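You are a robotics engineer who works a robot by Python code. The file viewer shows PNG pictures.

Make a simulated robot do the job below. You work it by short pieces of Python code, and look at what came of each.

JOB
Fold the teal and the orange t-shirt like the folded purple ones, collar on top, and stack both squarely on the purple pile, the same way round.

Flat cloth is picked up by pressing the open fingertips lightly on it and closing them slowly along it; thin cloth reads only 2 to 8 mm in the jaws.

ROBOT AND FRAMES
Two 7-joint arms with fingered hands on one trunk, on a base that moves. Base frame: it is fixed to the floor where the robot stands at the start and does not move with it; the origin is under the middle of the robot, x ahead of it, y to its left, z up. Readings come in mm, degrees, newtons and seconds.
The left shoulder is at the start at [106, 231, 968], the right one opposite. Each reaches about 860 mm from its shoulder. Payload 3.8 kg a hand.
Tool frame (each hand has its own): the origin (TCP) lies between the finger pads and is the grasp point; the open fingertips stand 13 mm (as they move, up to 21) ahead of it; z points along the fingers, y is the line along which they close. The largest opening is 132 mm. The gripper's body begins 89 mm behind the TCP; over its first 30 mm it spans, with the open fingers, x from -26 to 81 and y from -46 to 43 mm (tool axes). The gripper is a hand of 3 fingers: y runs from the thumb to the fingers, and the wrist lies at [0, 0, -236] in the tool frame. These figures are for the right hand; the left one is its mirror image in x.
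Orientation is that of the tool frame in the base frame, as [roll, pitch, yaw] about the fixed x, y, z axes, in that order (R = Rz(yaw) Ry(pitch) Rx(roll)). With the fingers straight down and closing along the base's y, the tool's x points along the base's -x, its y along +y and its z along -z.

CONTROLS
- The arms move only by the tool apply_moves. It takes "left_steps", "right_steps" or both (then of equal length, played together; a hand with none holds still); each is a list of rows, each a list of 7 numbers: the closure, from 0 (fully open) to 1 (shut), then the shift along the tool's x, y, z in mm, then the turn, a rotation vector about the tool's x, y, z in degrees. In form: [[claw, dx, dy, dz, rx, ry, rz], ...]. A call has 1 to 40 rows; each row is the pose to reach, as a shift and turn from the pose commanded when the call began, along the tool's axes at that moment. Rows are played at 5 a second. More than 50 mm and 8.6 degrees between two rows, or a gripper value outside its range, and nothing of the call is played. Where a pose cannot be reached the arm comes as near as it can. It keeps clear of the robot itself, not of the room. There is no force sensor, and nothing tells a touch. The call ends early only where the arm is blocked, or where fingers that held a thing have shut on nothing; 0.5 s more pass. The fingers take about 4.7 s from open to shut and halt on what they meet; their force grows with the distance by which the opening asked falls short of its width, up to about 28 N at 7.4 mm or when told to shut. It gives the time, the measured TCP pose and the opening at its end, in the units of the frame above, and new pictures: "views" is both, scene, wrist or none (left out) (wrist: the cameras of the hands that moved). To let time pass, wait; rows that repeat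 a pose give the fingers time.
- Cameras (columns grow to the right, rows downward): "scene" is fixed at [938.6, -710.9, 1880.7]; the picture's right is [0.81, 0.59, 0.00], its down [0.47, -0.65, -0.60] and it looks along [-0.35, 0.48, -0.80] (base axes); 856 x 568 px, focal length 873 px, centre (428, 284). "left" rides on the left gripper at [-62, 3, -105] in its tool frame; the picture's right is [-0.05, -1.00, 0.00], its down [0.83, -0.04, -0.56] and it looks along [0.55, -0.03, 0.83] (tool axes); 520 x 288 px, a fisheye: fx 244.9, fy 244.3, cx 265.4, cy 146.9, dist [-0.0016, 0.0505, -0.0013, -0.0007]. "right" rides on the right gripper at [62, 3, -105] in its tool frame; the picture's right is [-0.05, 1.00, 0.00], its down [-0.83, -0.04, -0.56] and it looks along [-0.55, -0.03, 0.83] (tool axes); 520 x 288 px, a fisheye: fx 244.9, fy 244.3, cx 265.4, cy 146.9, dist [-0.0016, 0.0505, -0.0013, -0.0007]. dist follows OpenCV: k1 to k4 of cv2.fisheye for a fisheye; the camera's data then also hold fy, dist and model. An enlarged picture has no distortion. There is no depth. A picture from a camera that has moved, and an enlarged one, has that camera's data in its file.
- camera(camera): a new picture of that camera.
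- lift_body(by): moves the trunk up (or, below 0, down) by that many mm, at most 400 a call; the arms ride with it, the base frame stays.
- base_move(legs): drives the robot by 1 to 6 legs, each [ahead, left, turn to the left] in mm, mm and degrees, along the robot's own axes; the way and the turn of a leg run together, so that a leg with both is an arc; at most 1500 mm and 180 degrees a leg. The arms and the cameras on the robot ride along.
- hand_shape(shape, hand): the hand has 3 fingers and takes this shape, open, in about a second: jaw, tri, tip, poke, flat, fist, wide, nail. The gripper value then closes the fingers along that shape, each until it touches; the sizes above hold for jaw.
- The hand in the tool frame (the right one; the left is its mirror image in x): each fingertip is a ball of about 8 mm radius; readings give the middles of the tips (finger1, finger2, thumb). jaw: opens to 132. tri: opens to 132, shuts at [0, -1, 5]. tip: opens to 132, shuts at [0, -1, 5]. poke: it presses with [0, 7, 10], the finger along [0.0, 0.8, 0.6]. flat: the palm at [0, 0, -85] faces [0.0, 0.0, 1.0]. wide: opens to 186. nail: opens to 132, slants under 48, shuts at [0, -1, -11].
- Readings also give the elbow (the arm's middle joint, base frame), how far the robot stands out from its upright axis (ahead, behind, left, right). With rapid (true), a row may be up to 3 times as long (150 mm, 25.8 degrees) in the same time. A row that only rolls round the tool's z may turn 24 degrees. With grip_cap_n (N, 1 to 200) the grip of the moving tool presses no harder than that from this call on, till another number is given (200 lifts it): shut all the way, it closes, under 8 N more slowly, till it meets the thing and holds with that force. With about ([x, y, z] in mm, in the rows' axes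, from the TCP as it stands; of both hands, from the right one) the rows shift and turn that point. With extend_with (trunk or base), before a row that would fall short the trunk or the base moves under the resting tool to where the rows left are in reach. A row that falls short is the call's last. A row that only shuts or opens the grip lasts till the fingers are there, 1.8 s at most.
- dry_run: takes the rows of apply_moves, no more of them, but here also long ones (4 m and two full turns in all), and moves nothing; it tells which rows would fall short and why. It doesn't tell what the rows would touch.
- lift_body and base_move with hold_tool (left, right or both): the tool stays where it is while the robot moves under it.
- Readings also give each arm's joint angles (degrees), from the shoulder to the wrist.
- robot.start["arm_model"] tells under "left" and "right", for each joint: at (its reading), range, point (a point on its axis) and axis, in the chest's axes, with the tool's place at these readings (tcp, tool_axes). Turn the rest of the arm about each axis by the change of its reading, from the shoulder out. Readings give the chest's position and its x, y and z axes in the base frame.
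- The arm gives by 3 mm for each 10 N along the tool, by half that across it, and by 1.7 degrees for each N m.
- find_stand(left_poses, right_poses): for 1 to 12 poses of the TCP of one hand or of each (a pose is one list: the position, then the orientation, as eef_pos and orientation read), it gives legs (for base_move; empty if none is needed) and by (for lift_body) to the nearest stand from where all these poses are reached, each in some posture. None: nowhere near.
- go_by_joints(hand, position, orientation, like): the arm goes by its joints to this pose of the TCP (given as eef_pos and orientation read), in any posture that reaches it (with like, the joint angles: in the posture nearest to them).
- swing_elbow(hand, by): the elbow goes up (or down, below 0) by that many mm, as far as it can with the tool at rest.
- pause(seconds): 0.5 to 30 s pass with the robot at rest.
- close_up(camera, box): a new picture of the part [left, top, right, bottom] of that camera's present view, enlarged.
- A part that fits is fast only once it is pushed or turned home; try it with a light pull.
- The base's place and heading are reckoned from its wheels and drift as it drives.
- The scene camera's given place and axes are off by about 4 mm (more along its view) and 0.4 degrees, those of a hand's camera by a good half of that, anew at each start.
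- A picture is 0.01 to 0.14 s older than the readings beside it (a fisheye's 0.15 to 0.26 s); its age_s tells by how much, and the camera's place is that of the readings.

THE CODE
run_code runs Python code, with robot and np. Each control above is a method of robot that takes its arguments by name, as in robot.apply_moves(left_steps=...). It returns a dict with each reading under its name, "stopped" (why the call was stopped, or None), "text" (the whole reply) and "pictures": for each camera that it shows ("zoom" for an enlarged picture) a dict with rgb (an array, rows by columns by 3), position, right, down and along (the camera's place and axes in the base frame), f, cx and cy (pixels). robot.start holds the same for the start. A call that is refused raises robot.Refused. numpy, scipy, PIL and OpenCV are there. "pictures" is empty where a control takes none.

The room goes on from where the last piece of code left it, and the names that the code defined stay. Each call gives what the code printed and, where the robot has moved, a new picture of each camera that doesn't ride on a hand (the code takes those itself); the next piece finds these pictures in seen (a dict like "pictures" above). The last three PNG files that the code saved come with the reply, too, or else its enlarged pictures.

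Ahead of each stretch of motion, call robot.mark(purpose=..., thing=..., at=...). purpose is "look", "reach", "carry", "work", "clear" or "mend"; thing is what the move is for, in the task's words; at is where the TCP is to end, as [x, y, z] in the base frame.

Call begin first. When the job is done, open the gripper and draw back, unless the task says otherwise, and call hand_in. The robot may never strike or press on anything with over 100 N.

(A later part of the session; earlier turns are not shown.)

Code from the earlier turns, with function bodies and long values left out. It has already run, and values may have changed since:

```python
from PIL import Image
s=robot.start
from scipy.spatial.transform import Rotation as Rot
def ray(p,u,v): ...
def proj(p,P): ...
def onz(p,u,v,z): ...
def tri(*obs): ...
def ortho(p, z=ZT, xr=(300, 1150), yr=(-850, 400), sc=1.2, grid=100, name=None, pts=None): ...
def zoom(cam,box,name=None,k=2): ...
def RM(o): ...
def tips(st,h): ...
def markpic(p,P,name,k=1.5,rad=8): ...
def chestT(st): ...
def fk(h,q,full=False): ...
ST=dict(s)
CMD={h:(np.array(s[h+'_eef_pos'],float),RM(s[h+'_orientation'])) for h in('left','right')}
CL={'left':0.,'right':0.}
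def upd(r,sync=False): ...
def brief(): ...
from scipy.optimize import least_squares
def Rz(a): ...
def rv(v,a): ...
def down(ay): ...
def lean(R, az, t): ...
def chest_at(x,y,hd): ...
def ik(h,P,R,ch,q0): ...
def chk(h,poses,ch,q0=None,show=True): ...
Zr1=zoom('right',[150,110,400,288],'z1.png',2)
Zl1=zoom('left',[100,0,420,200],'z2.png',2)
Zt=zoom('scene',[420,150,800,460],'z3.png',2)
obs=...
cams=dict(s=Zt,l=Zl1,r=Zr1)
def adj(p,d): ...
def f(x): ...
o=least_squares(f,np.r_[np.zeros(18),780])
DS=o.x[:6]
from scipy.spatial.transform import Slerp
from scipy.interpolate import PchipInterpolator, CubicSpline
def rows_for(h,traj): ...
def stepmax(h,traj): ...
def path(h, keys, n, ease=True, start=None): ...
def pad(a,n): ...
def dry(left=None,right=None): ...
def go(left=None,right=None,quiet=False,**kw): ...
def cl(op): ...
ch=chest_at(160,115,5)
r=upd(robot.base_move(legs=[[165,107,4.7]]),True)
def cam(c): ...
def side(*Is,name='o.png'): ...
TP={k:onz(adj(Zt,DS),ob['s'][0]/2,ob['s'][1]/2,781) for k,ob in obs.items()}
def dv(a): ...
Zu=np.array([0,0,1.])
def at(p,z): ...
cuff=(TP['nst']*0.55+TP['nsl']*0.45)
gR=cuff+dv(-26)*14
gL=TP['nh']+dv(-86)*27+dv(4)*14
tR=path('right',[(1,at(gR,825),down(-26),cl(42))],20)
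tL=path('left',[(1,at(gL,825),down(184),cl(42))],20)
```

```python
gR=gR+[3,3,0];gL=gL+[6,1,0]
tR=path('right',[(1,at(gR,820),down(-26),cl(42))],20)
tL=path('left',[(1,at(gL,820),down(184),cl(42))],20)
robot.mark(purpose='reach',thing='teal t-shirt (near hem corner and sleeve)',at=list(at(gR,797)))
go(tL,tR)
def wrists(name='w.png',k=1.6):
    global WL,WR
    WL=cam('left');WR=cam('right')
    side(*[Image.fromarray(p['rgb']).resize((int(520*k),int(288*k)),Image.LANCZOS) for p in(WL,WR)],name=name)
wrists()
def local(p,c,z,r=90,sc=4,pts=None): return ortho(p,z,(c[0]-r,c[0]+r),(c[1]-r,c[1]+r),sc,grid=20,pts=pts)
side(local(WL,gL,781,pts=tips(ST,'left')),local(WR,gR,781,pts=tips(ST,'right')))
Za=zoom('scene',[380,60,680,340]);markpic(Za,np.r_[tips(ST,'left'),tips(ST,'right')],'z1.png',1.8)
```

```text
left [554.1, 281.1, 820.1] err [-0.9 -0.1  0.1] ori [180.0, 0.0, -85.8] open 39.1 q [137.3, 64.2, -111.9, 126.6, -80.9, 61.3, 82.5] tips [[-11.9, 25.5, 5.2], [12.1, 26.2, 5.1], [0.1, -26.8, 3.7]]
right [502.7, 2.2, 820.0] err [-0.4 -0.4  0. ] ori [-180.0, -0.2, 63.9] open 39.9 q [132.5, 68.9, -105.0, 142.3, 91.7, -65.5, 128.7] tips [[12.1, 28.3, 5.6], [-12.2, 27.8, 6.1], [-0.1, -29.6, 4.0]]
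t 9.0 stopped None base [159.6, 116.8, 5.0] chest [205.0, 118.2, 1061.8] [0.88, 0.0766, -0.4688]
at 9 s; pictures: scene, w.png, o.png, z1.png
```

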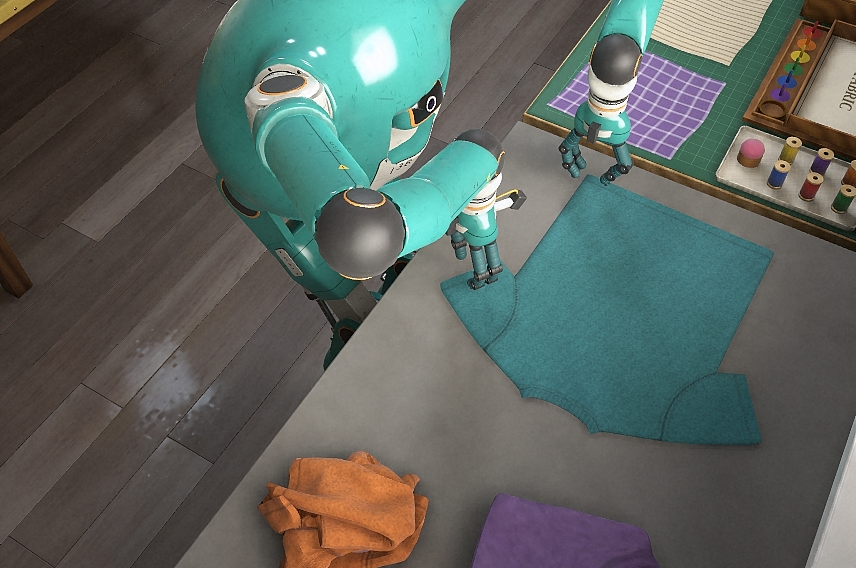

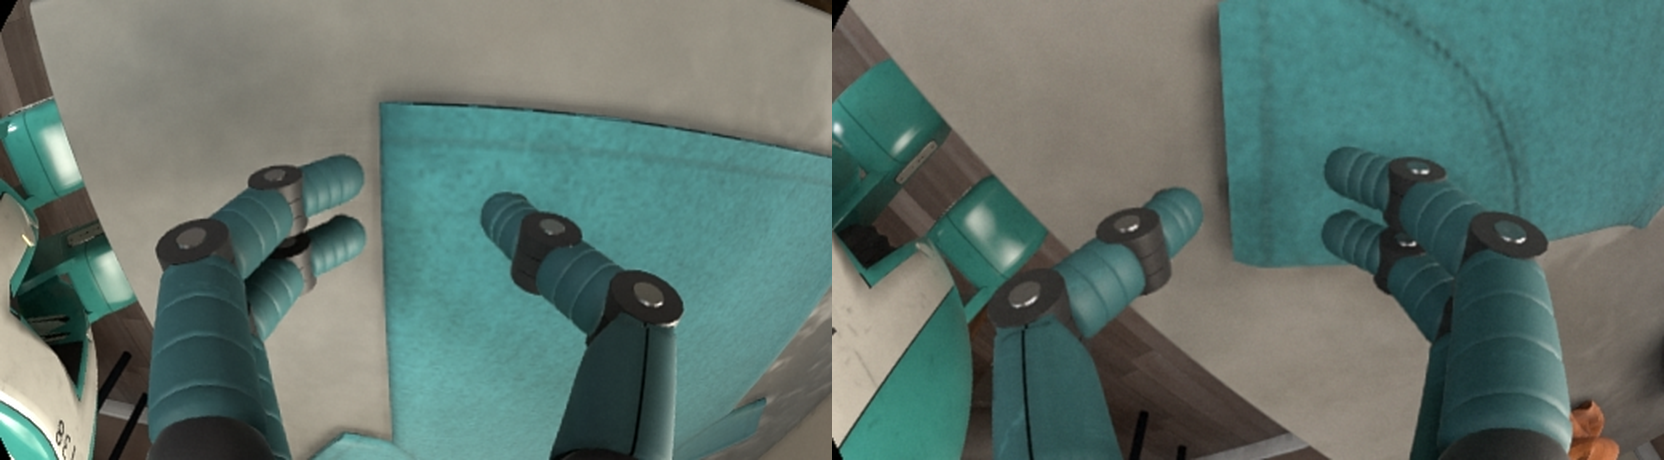

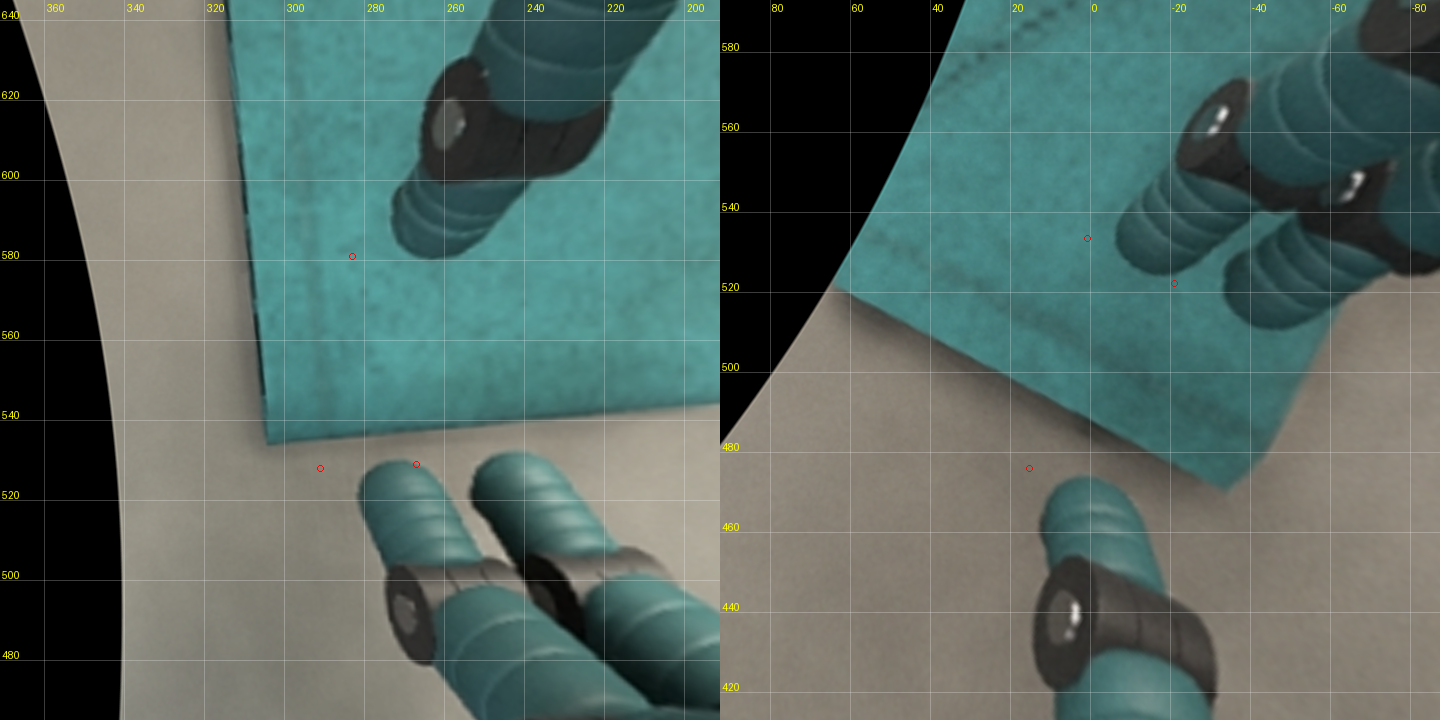

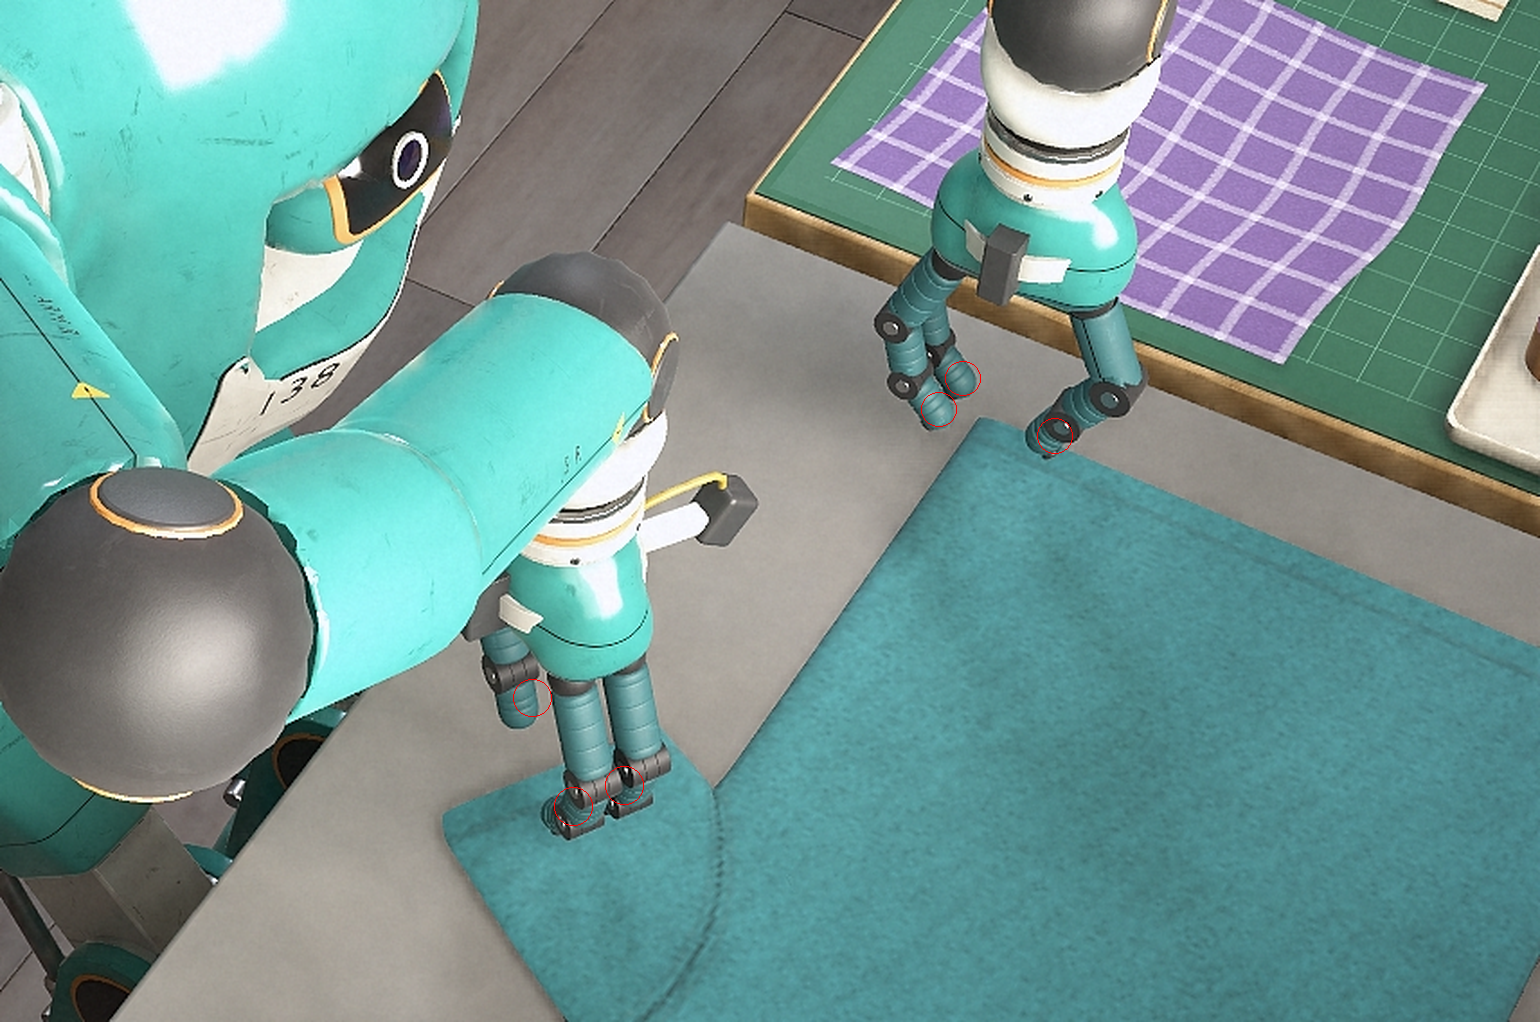

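```python
gR=gR+dv(-26)*4
RR=lean(down(-26),-26,3.5);RL=down(184)
go(path('left',[(1,at(gL,792),RL,cl(42))],4),path('right',[(1,at(gR,793),RR,cl(42))],4))
def touch(hs,zmin,step=2.5,thr=1.0):
    hs=list(hs)
    while hs:
        kw={}
        for h in list(hs):
            e=ST[h+'_eef_pos'][2]-CMD[h][0][2]
            if e>thr or CMD[h][0][2]<=zmin: hs.remove(h)
            else: kw[h]=[(CMD[h][0]-Zu*step,CMD[h][1],CL[h])]
        if kw:
            go(quiet=True,**kw)
            print({h:(round(CMD[h][0][2],1),ST[h+'_eef_pos'][2],[t[2] for t in ST[h+'_fingertips']],ST[h+'_opening']) for h in kw})
touch(['left','right'],786)
brief();wrists()
```

```text
left [554.1, 281.4, 794.1] err [-0.9  0.2  2.1] ori [-179.8, -0.1, -85.8] open 41.9 q [134.0, 62.6, -113.0, 126.1, -85.2, 59.2, 84.4] tips [[-11.8, 28.8, 5.4], [13.1, 28.8, 5.1], [0.2, -29.5, 3.7]]
right [504.8, 2.0, 796.4] err [-1.9  1.2  3.4] ori [176.8, 0.0, 64.1] open 42.4 q [129.6, 65.3, -106.8, 142.9, 83.4, -66.2, 134.5] tips [[12.5, 29.0, 4.5], [-12.0, 29.6, 5.0], [0.4, -28.6, 4.6]]
t 10.2 stopped None base [159.6, 116.8, 5.0] chest [204.1, 118.6, 1061.9] [0.8804, 0.0765, -0.468]
left [554.1, 281.4, 794.1] err [-0.9  0.2  2.1] ori [-179.8, -0.1, -85.8] open 41.9 q [134.0, 62.6, -113.0, 126.1, -85.2, 59.2, 84.4] tips [[-11.8, 28.8, 5.4], [13.1, 28.8, 5.1], [0.2, -29.5, 3.7]]
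right [504.8, 2.0, 796.4] err [-1.9  1.2  3.4] ori [176.8, 0.0, 64.1] open 42.4 q [129.6, 65.3, -106.8, 142.9, 83.4, -66.2, 134.5] tips [[12.5, 29.0, 4.5], [-12.0, 29.6, 5.0], [0.4, -28.6, 4.6]]
t 10.2 stopped None base [159.6, 116.8, 5.0] chest [204.1, 118.6, 1061.9] [0.8804, 0.0765, -0.468]
at 10 s; pictures: scene, w.png
```

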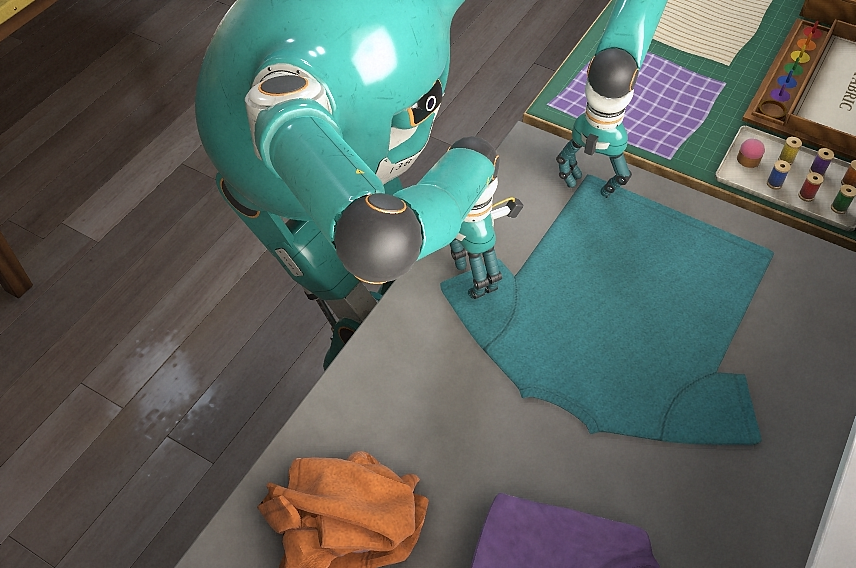

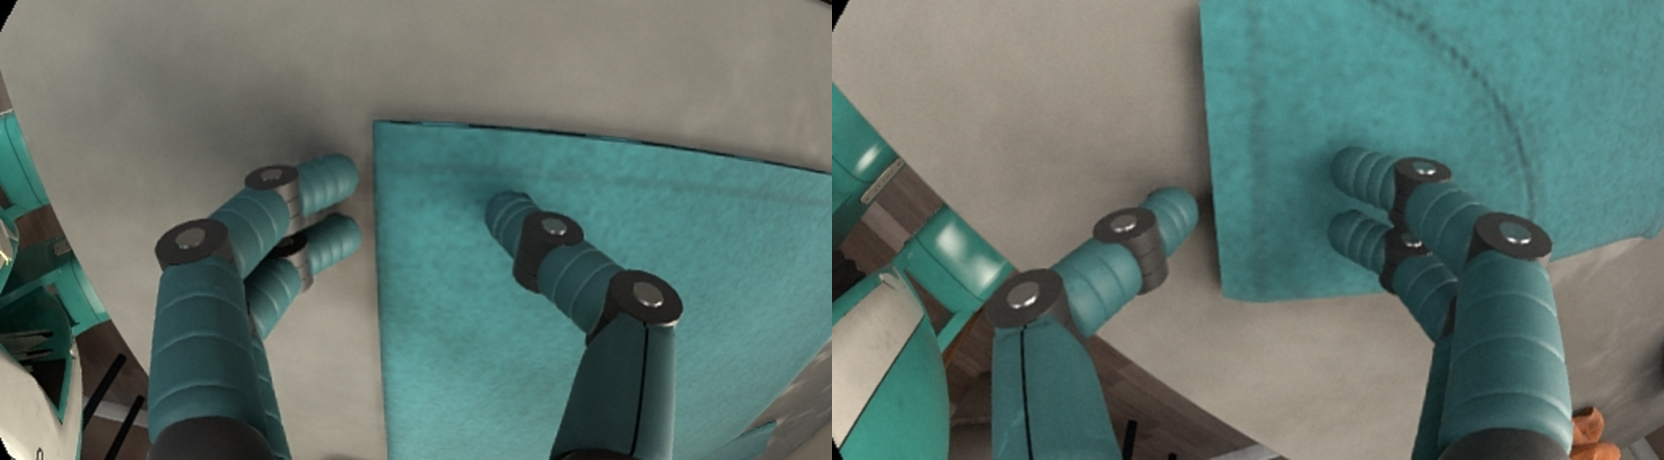

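```python
r=upd(robot.camera(camera='scene'));brief()
zoom('scene',[530,130,672,225],'z1.png',1.5);zoom('left',[190,60,370,200],'z2.png',1.6);zoom('right',[170,60,370,200],'z3.png',1.6)
```

```text
left [554.1, 281.4, 794.1] err [-0.9  0.2  2.1] ori [-179.8, -0.1, -85.8] open 41.9 q [134.0, 62.6, -113.0, 126.1, -85.2, 59.2, 84.4] tips [[-11.8, 28.8, 5.4], [13.1, 28.8, 5.1], [0.2, -29.5, 3.7]]
right [504.8, 2.0, 796.4] err [-1.9  1.2  3.4] ori [176.8, 0.0, 64.1] open 42.4 q [129.6, 65.3, -106.8, 142.9, 83.4, -66.2, 134.5] tips [[12.5, 29.0, 4.5], [-12.0, 29.6, 5.0], [0.4, -28.6, 4.6]]
t 10.2 stopped None base [159.6, 116.8, 5.0] chest [204.1, 118.6, 1061.9] [0.8804, 0.0765, -0.468]
at 10 s; pictures: z1.png, z2.png, z3.png
```

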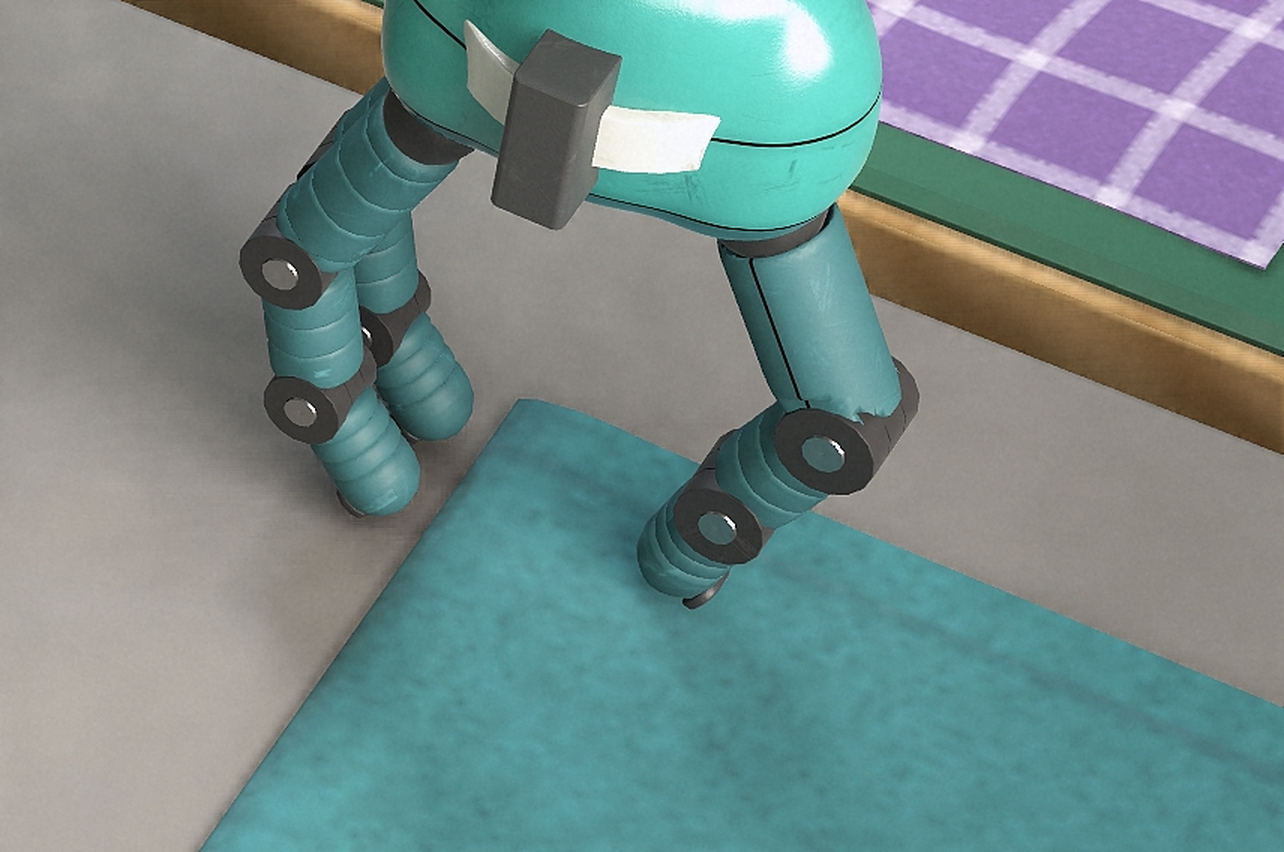

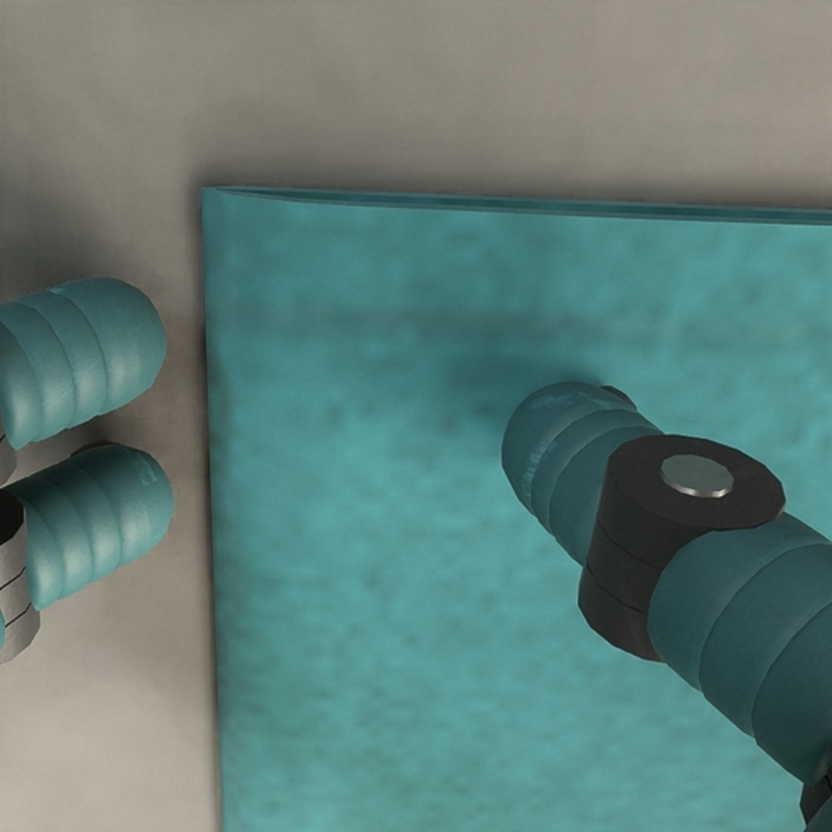

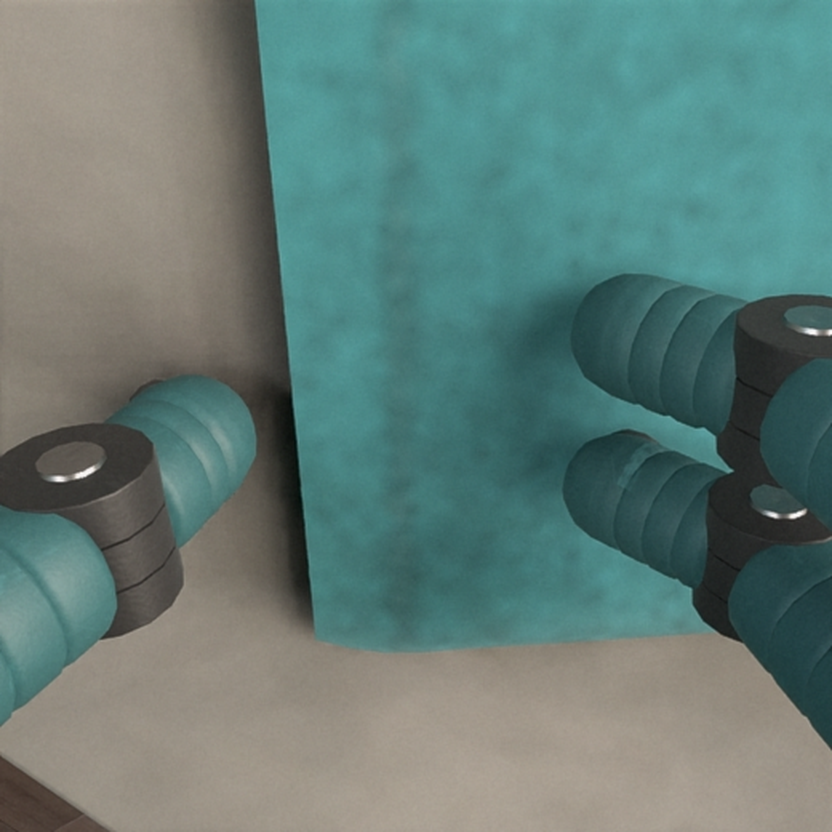

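```python
go([(CMD['left'][0]-Zu*2,RL,cl(42))],[(CMD['right'][0]-Zu*2,RR,cl(42))])
```

```text
left [554.2, 281.4, 793.8] err [-0.8  0.2  3.8] ori [-179.7, -0.1, -85.8] open 42.1 q [133.9, 62.6, -113.0, 126.1, -85.4, 59.1, 84.6] tips [[-11.8, 28.8, 5.4], [13.1, 28.8, 5.1], [0.2, -29.5, 3.7]]
right [505.0, 1.9, 796.0] err [-1.7  1.1  5. ] ori [177.1, 0.0, 64.1] open 43.0 q [129.4, 65.6, -106.8, 142.7, 83.7, -65.9, 133.9] tips [[12.5, 29.0, 4.5], [-12.0, 29.6, 5.0], [0.4, -28.6, 4.6]]
t 10.6 stopped None base [159.6, 116.8, 5.0] chest [203.8, 118.6, 1061.9] [0.8806, 0.0765, -0.4677]
at 11 s; pictures: scene
```

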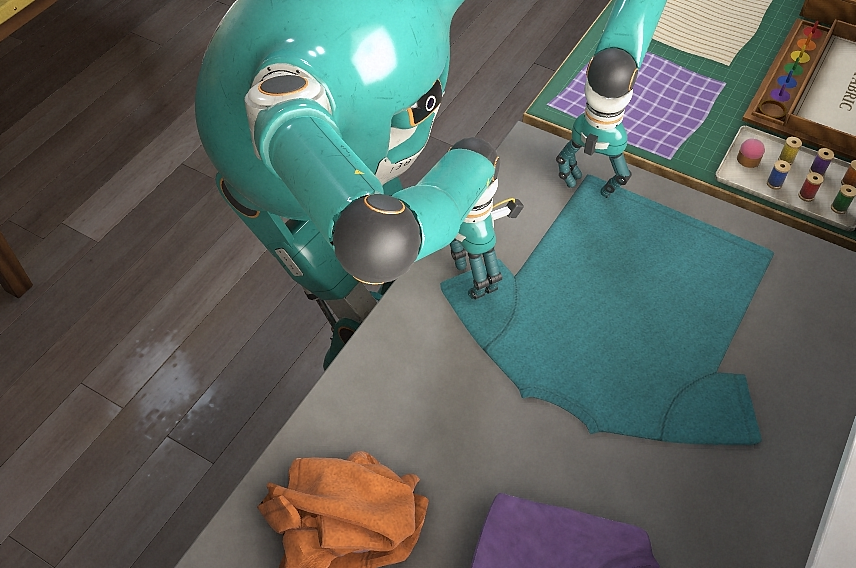

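```python
def closing(h,P,R,shift,op0=42,step=5.):
    ops=list(np.arange(op0-step,11.9,-step))+[0,0,0,0]
    out=[];cur=op0
    for o in ops:
        cur=max(o,cur-5.6)
        out.append((np.array(P,float)+np.array(shift)*(op0-cur)/op0,R,cl(o)))
    return out
robot.mark(purpose='reach',thing='teal t-shirt (pinch near hem corner and sleeve)',at=list(at(gR+dv(-26)*15,796)))
go(closing('left',at(gL,792.3),RL,dv(4)*15),closing('right',at(gR,794.5),RR,dv(-26)*15))
def look(k=1.5):
    a=zoom('left',[165,30,385,250]);b=zoom('right',[155,30,375,250])
    side(*[Image.fromarray(p['rgb']).resize((int(520*k),int(520*k)),Image.LANCZOS) for p in(a,b)],name='w.png')
look();zoom('scene',[420,130,720,330],'z1.png',1.6)
```

```text
left [569.4, 282.3, 793.2] err [-0.6  0.1  0.9] ori [-180.0, -0.1, -85.9] open 5.5 q [133.5, 61.7, -113.3, 122.7, -83.7, 58.8, 81.3] tips [[-12.1, 4.9, 2.7], [12.2, 8.0, 3.8], [0.1, -3.6, -0.3]]
right [519.1, -5.6, 795.4] err [-1.1  0.1  0.9] ori [176.5, 0.1, 64.0] open 7.4 q [128.9, 67.1, -107.4, 141.0, 83.5, -66.0, 130.9] tips [[11.1, 8.1, 3.0], [-11.7, 7.9, 3.2], [-0.1, -3.1, -1.1]]
t 13.1 stopped None base [159.6, 116.8, 5.0] chest [204.3, 118.4, 1063.9] [0.8814, 0.0767, -0.466]
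at 13 s; pictures: scene, w.png, z1.png
```

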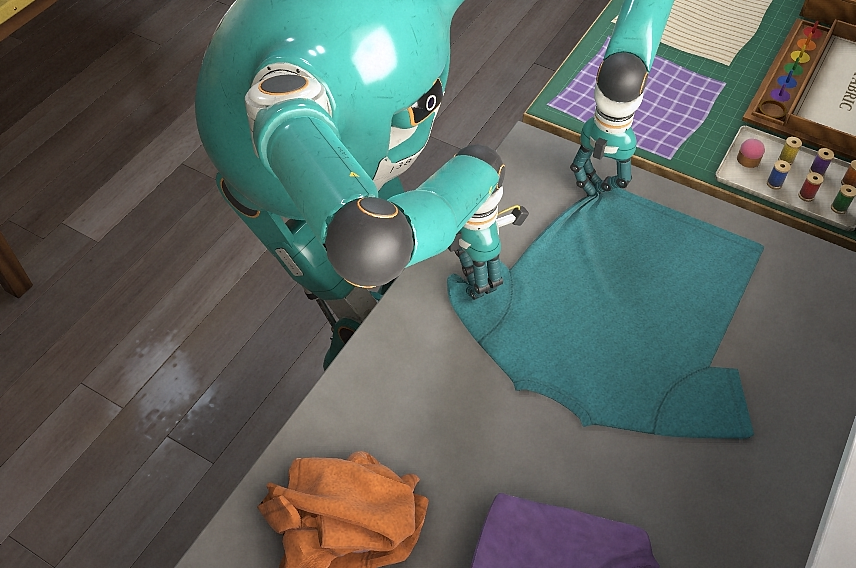

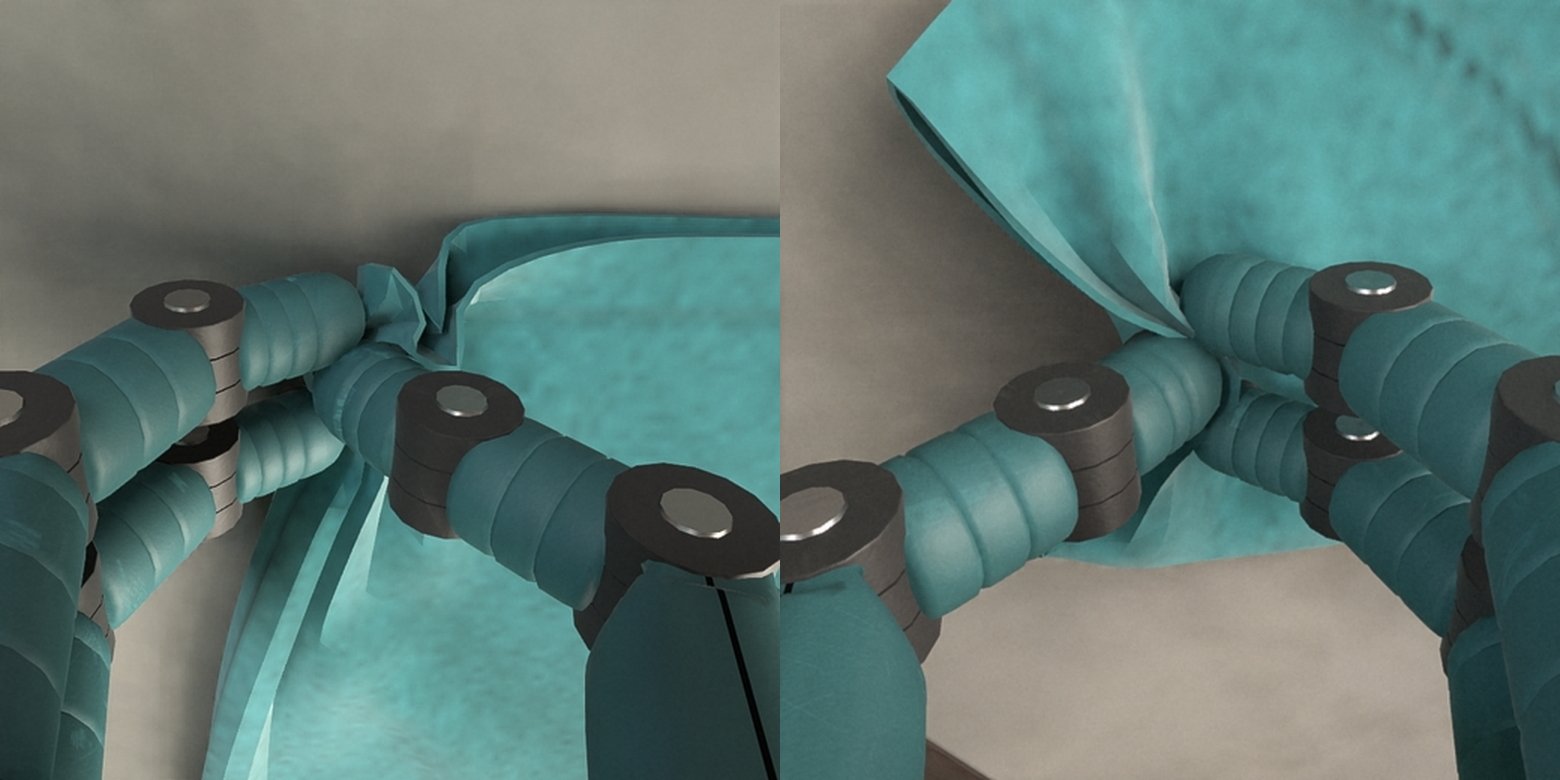

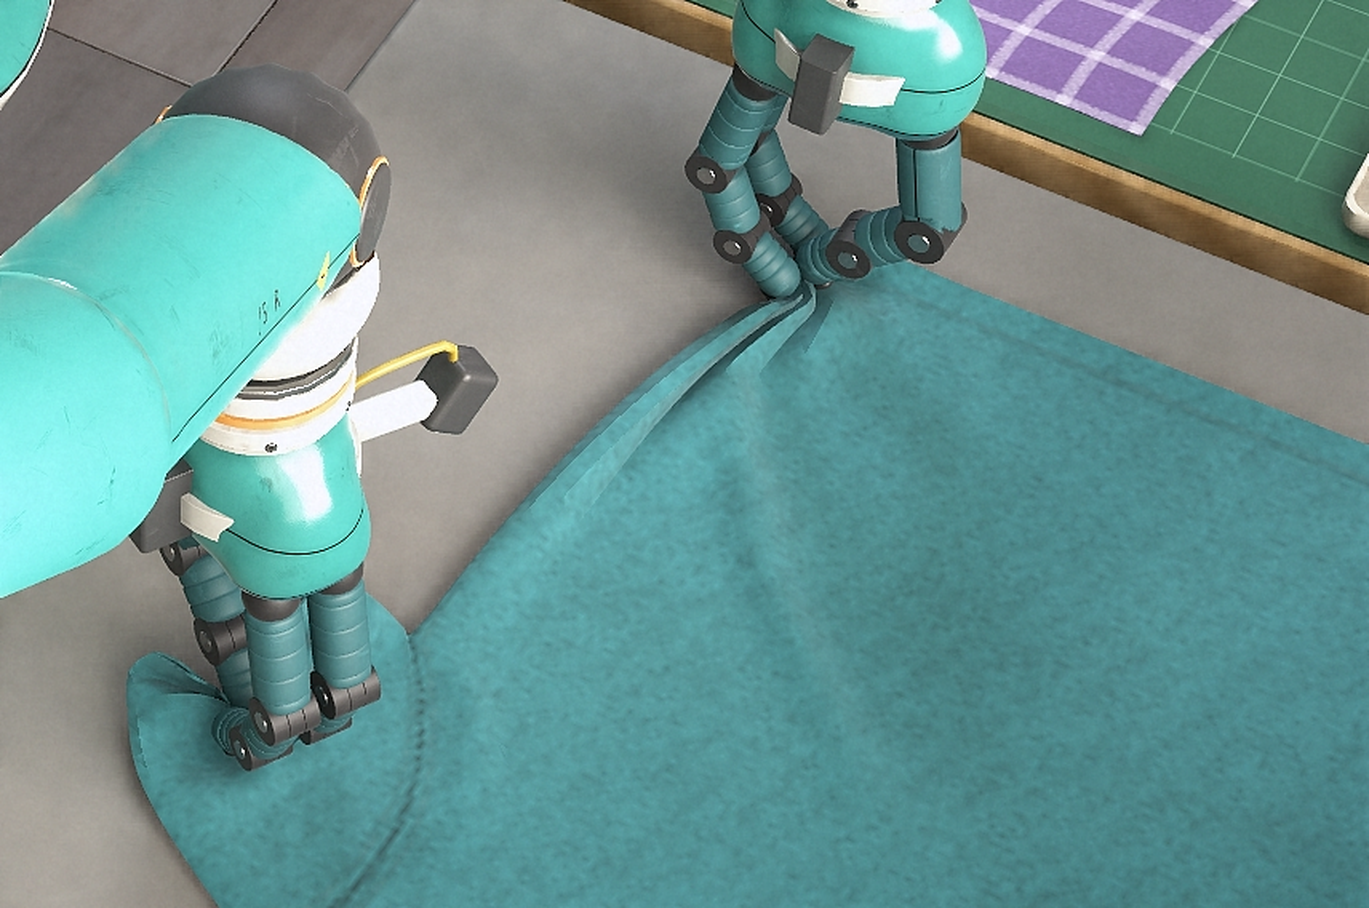

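```python
def scn(box=None):
    p=cam('scene') if box is None else zoom('scene',box)
    return adj(p,DS)
def top(name='o.png',z=782,xr=(420,1020),yr=(-200,380),sc=1.8,box=(400,140,820,480),pts=None,grid=50):
    p=scn(box);ortho(p,z,xr,yr,sc,grid=grid,name=name,pts=pts);return p
p=top(pts=list(TP.values()))
```

```text
at 13 s; pictures: o.png
```

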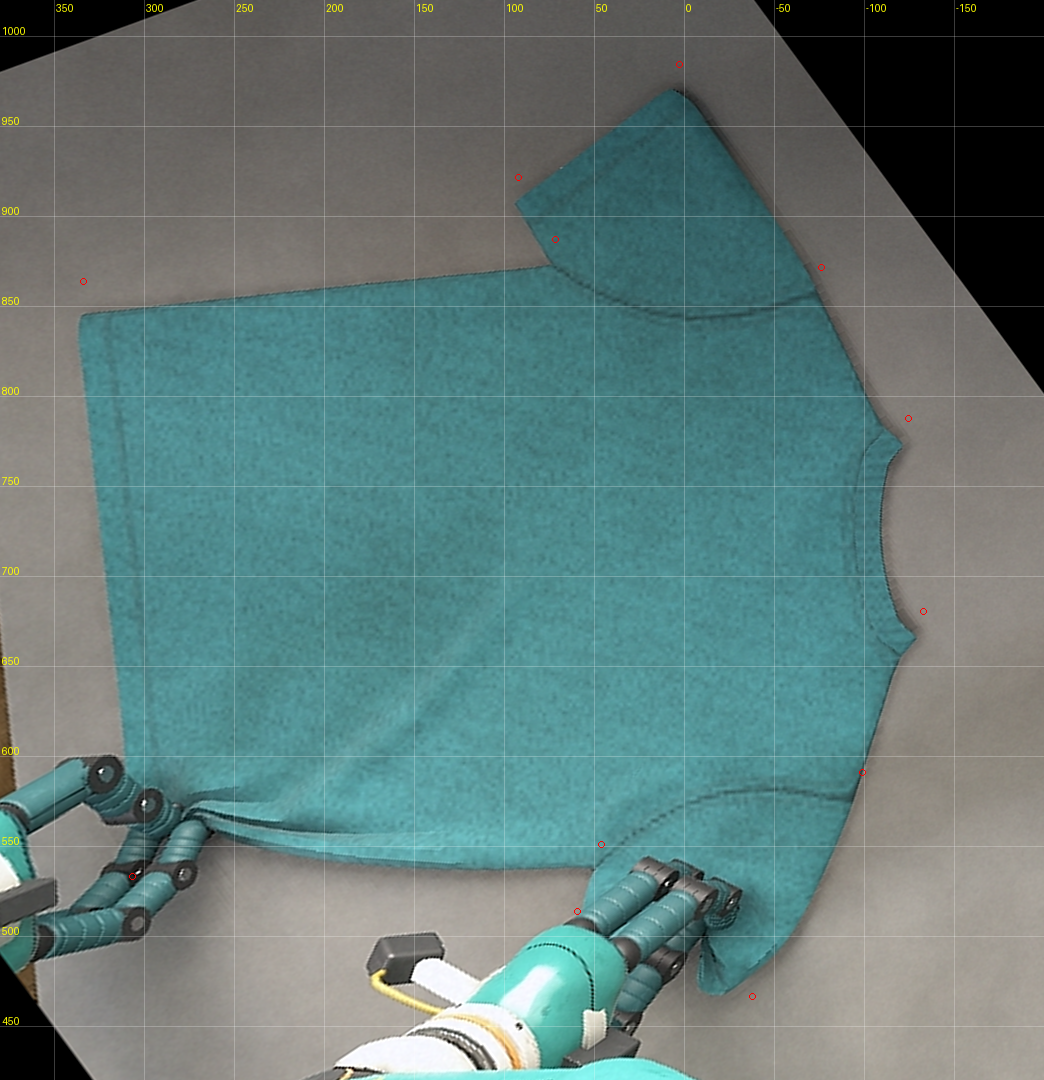

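```python
def arc(h,dP,H,Rend,zend,n,Rmid=None,skew=0.):
    P0,R0_=CMD[h];out=[]
    sl=Slerp([0,1],Rot.from_matrix([R0_,Rend])) if Rmid is None else Slerp([0,.5,1],Rot.from_matrix([R0_,Rmid,Rend]))
    for i in range(1,n+1):
        t=i/n;t=0.6*t+0.4*(3*t*t-2*t**3);a=np.pi*t
        f=0.75*(1-np.cos(a))/2+0.25*t
        P=P0+np.array(dP)*f;P[2]=P0[2]+(zend-P0[2])*t+H*np.sin(a)
        out.append((P,sl(min(t,1)).as_matrix(),CL[h]))
    return out
tL=arc('left',dv(5)*64,42,lean(down(185),185,22),806,18)
tR=arc('right',dv(5)*208,85,lean(down(25),205,18),808,18)
dry(tL,tR)
robot.mark(purpose='work',thing='teal t-shirt (fold the near side in)',at=list(tR[-1][0]))
go(tL,tR)
look();zoom('scene',[450,130,790,400],'z1.png',1.8);p=top()
```

```text
L (np.float64(7.7), np.float64(1.5))
R (np.float64(19.8), np.float64(3.7))
every row is in reach
left fingertips at the last pose, as now bent (base frame): [[626.0, 299.0, 806.0], [625.0, 275.0, 806.0], [636.0, 288.0, 805.0]]
right fingertips at the last pose, as now bent (base frame): [[728.0, 26.0, 803.0], [738.0, 4.0, 803.0], [724.0, 11.0, 810.0]]
left [632.9, 287.9, 806.2] err [-0.8  0.1  0.2] ori [158.1, 0.1, -85.2] open 0.0 q [126.0, 51.5, -107.6, 85.5, -54.4, 79.6, 48.8] tips [[-12.3, 3.7, 4.6], [12.0, 1.0, 2.2], [0.5, -0.2, 0.4]]
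right [726.8, 12.6, 808.2] err [-0.6  0.2  0.2] ori [-162.3, 0.0, 114.9] open 6.9 q [121.3, 45.8, -99.9, 69.2, 114.8, -89.1, 24.6] tips [[11.9, 7.3, 3.1], [-11.7, 7.9, 3.2], [-0.1, -3.1, -1.1]]
t 17.2 stopped None base [159.6, 116.8, 5.0] chest [204.6, 118.3, 1062.8] [0.8809, 0.0767, -0.4671]
at 17 s; pictures: scene, w.png, z1.png, o.png
```

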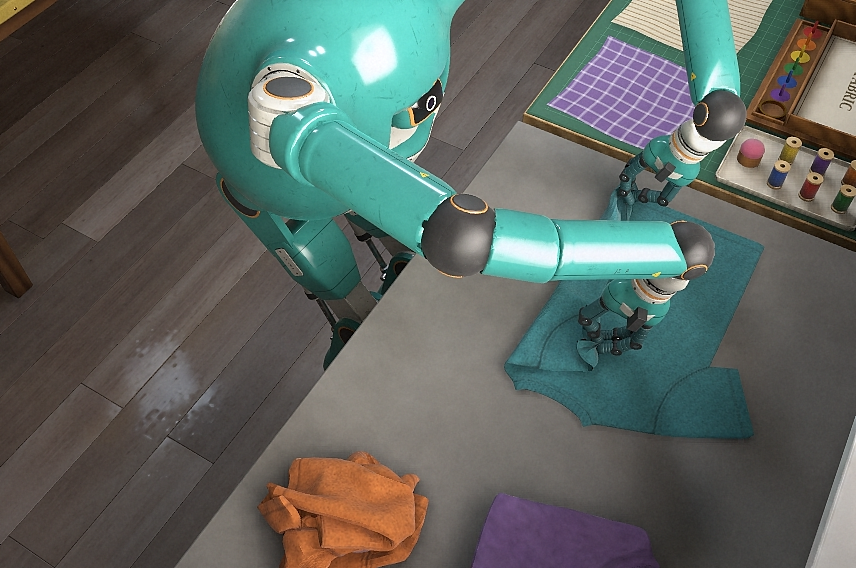

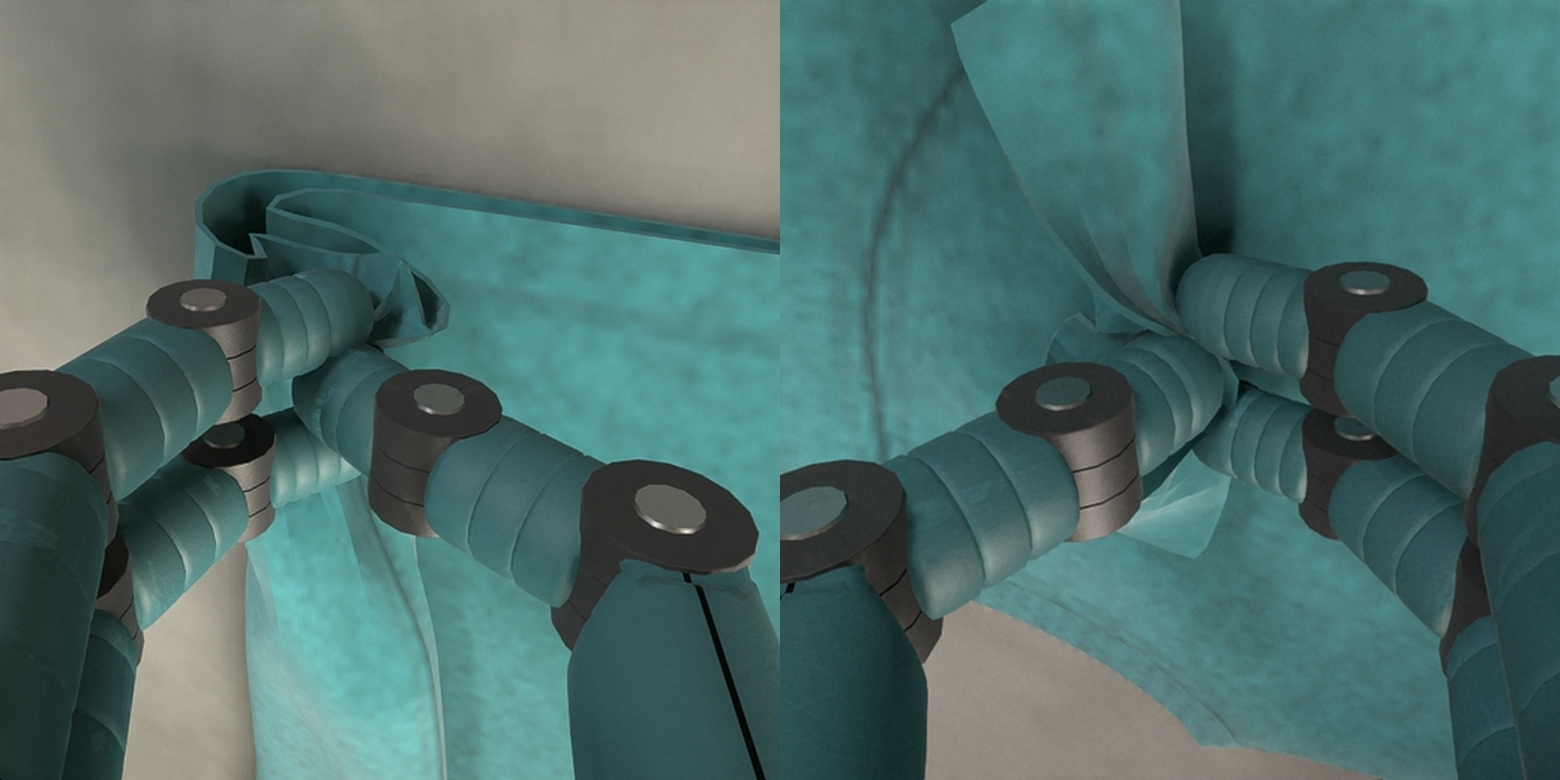

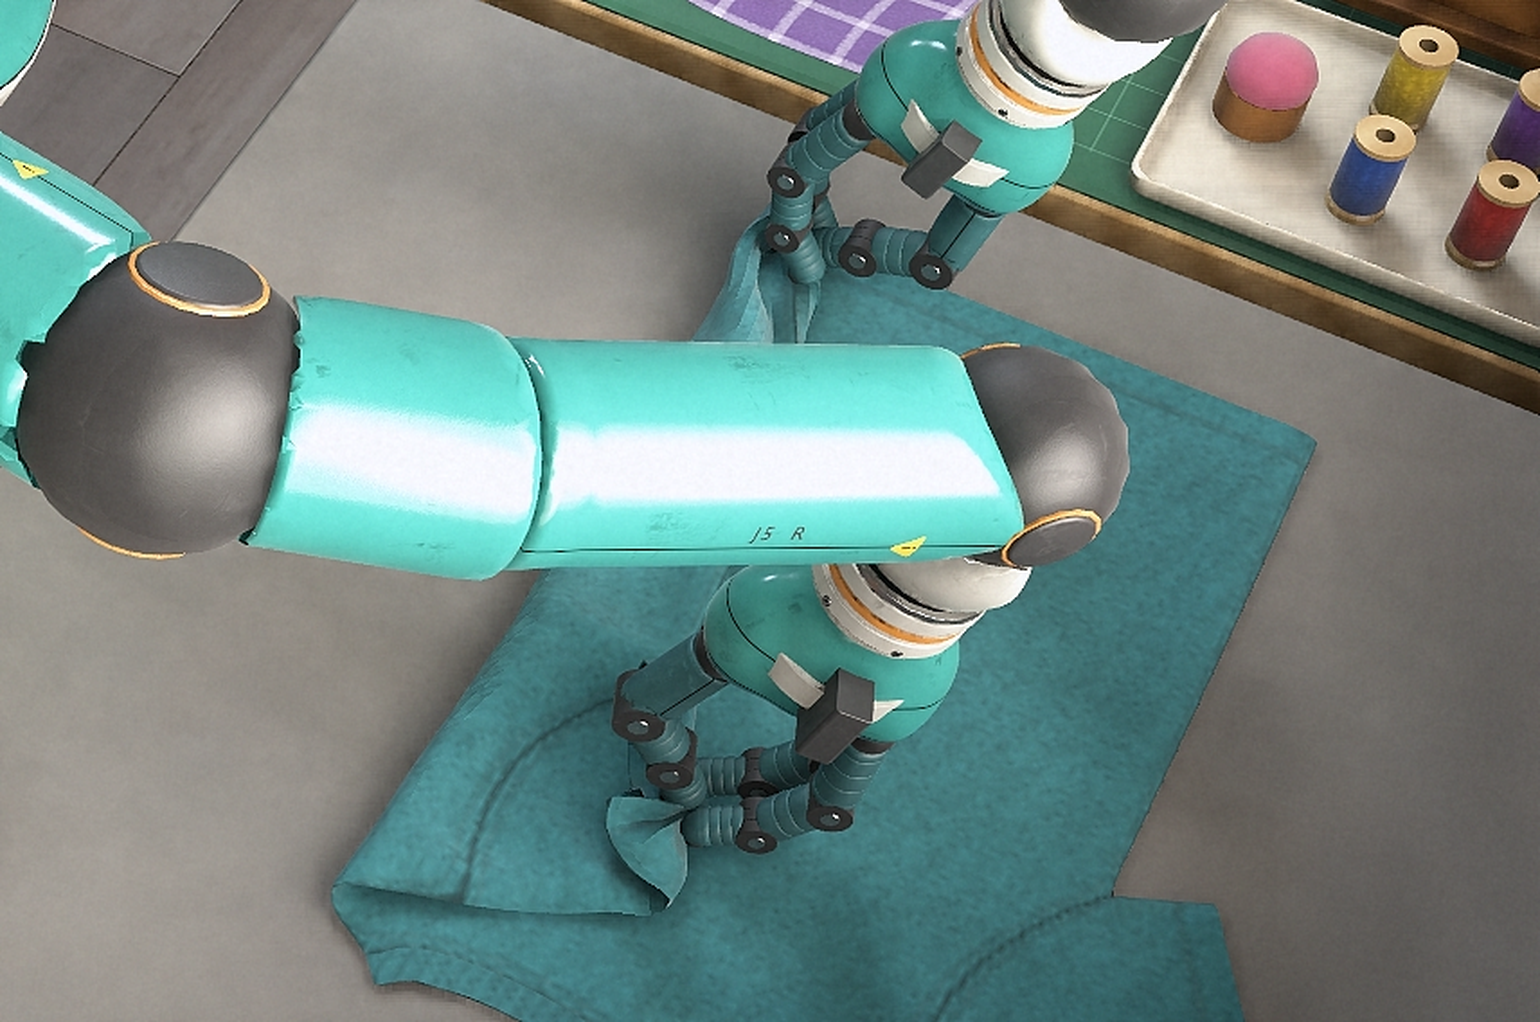

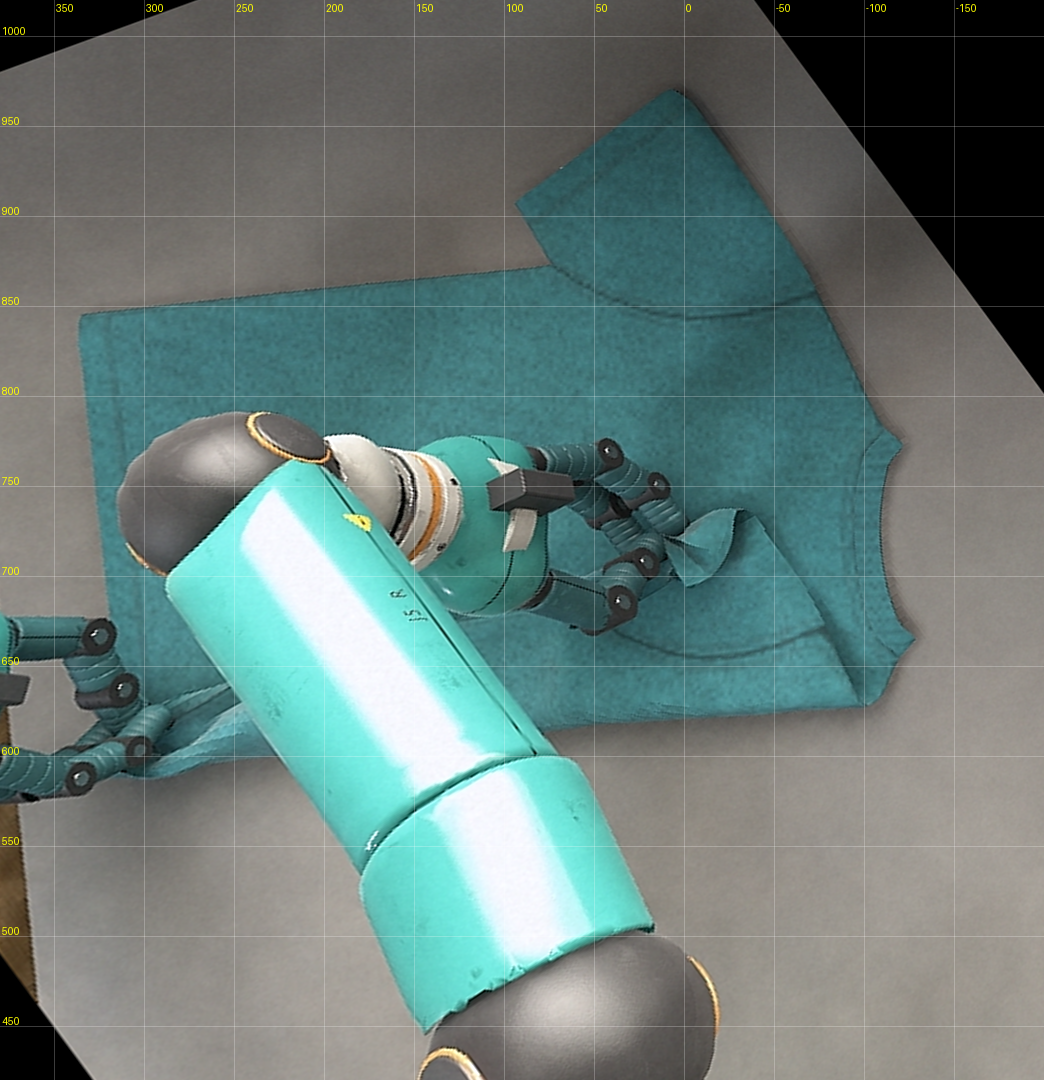

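```python
PL,PR=CMD['left'][0].copy(),CMD['right'][0].copy()
tL=path('left',[(0.35,at(PL+dv(5)*17,806),lean(down(185),185,12),cl(30)),(0.68,at(PL+dv(5)*55,808),lean(down(185),185,8),cl(32)),(1,at(PL+dv(5)*85,870),down(185),cl(32))],16,ease=False)
tR=path('right',[(0.35,at(PR+dv(28)*17,808),lean(down(25),205,10),cl(30)),(0.68,at(PR+dv(28)*55,810),lean(down(25),205,3),cl(32)),(1,at(PR+dv(28)*80,880),lean(down(25),25,5),cl(32))],16,ease=False)
dry(tL,tR)
robot.mark(purpose='clear',thing='teal t-shirt (near flap)',at=list(tR[-1][0]))
go(tL,tR)
wrists();zoom('scene',[450,130,790,400],'z1.png',1.8);p=top()
```

```text
L (np.float64(18.4), np.float64(1.8))
R (np.float64(20.3), np.float64(1.6))
every row is in reach
left fingertips at the last pose, as now bent (base frame): [[713.0, 307.0, 866.0], [718.0, 283.0, 867.0], [718.0, 295.0, 870.0]]
right fingertips at the last pose, as now bent (base frame): [[799.0, 64.0, 878.0], [810.0, 42.0, 878.0], [795.0, 48.0, 881.0]]
left [717.5, 294.6, 870.8] err [-0.9 -0.6  0.8] ori [-179.9, -0.1, -85.1] open 31.4 q [134.1, 54.8, -106.1, 86.7, -66.9, 73.1, 52.8] tips [[-11.6, 22.7, 5.2], [11.6, 24.6, 4.7], [-0.5, -23.2, 4.2]]
right [797.3, 49.4, 880.0] err [-0.7 -0.6  0. ] ori [175.0, 0.1, 114.9] open 30.9 q [127.6, 50.4, -95.8, 74.0, 106.3, -76.8, 28.5] tips [[12.1, 22.5, 4.9], [-12.0, 24.5, 5.2], [1.0, -23.8, 4.3]]
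t 21.0 stopped None base [159.6, 116.8, 5.0] chest [204.3, 118.2, 1062.4] [0.8807, 0.0767, -0.4675]
at 21 s; pictures: scene, w.png, z1.png, o.png
```

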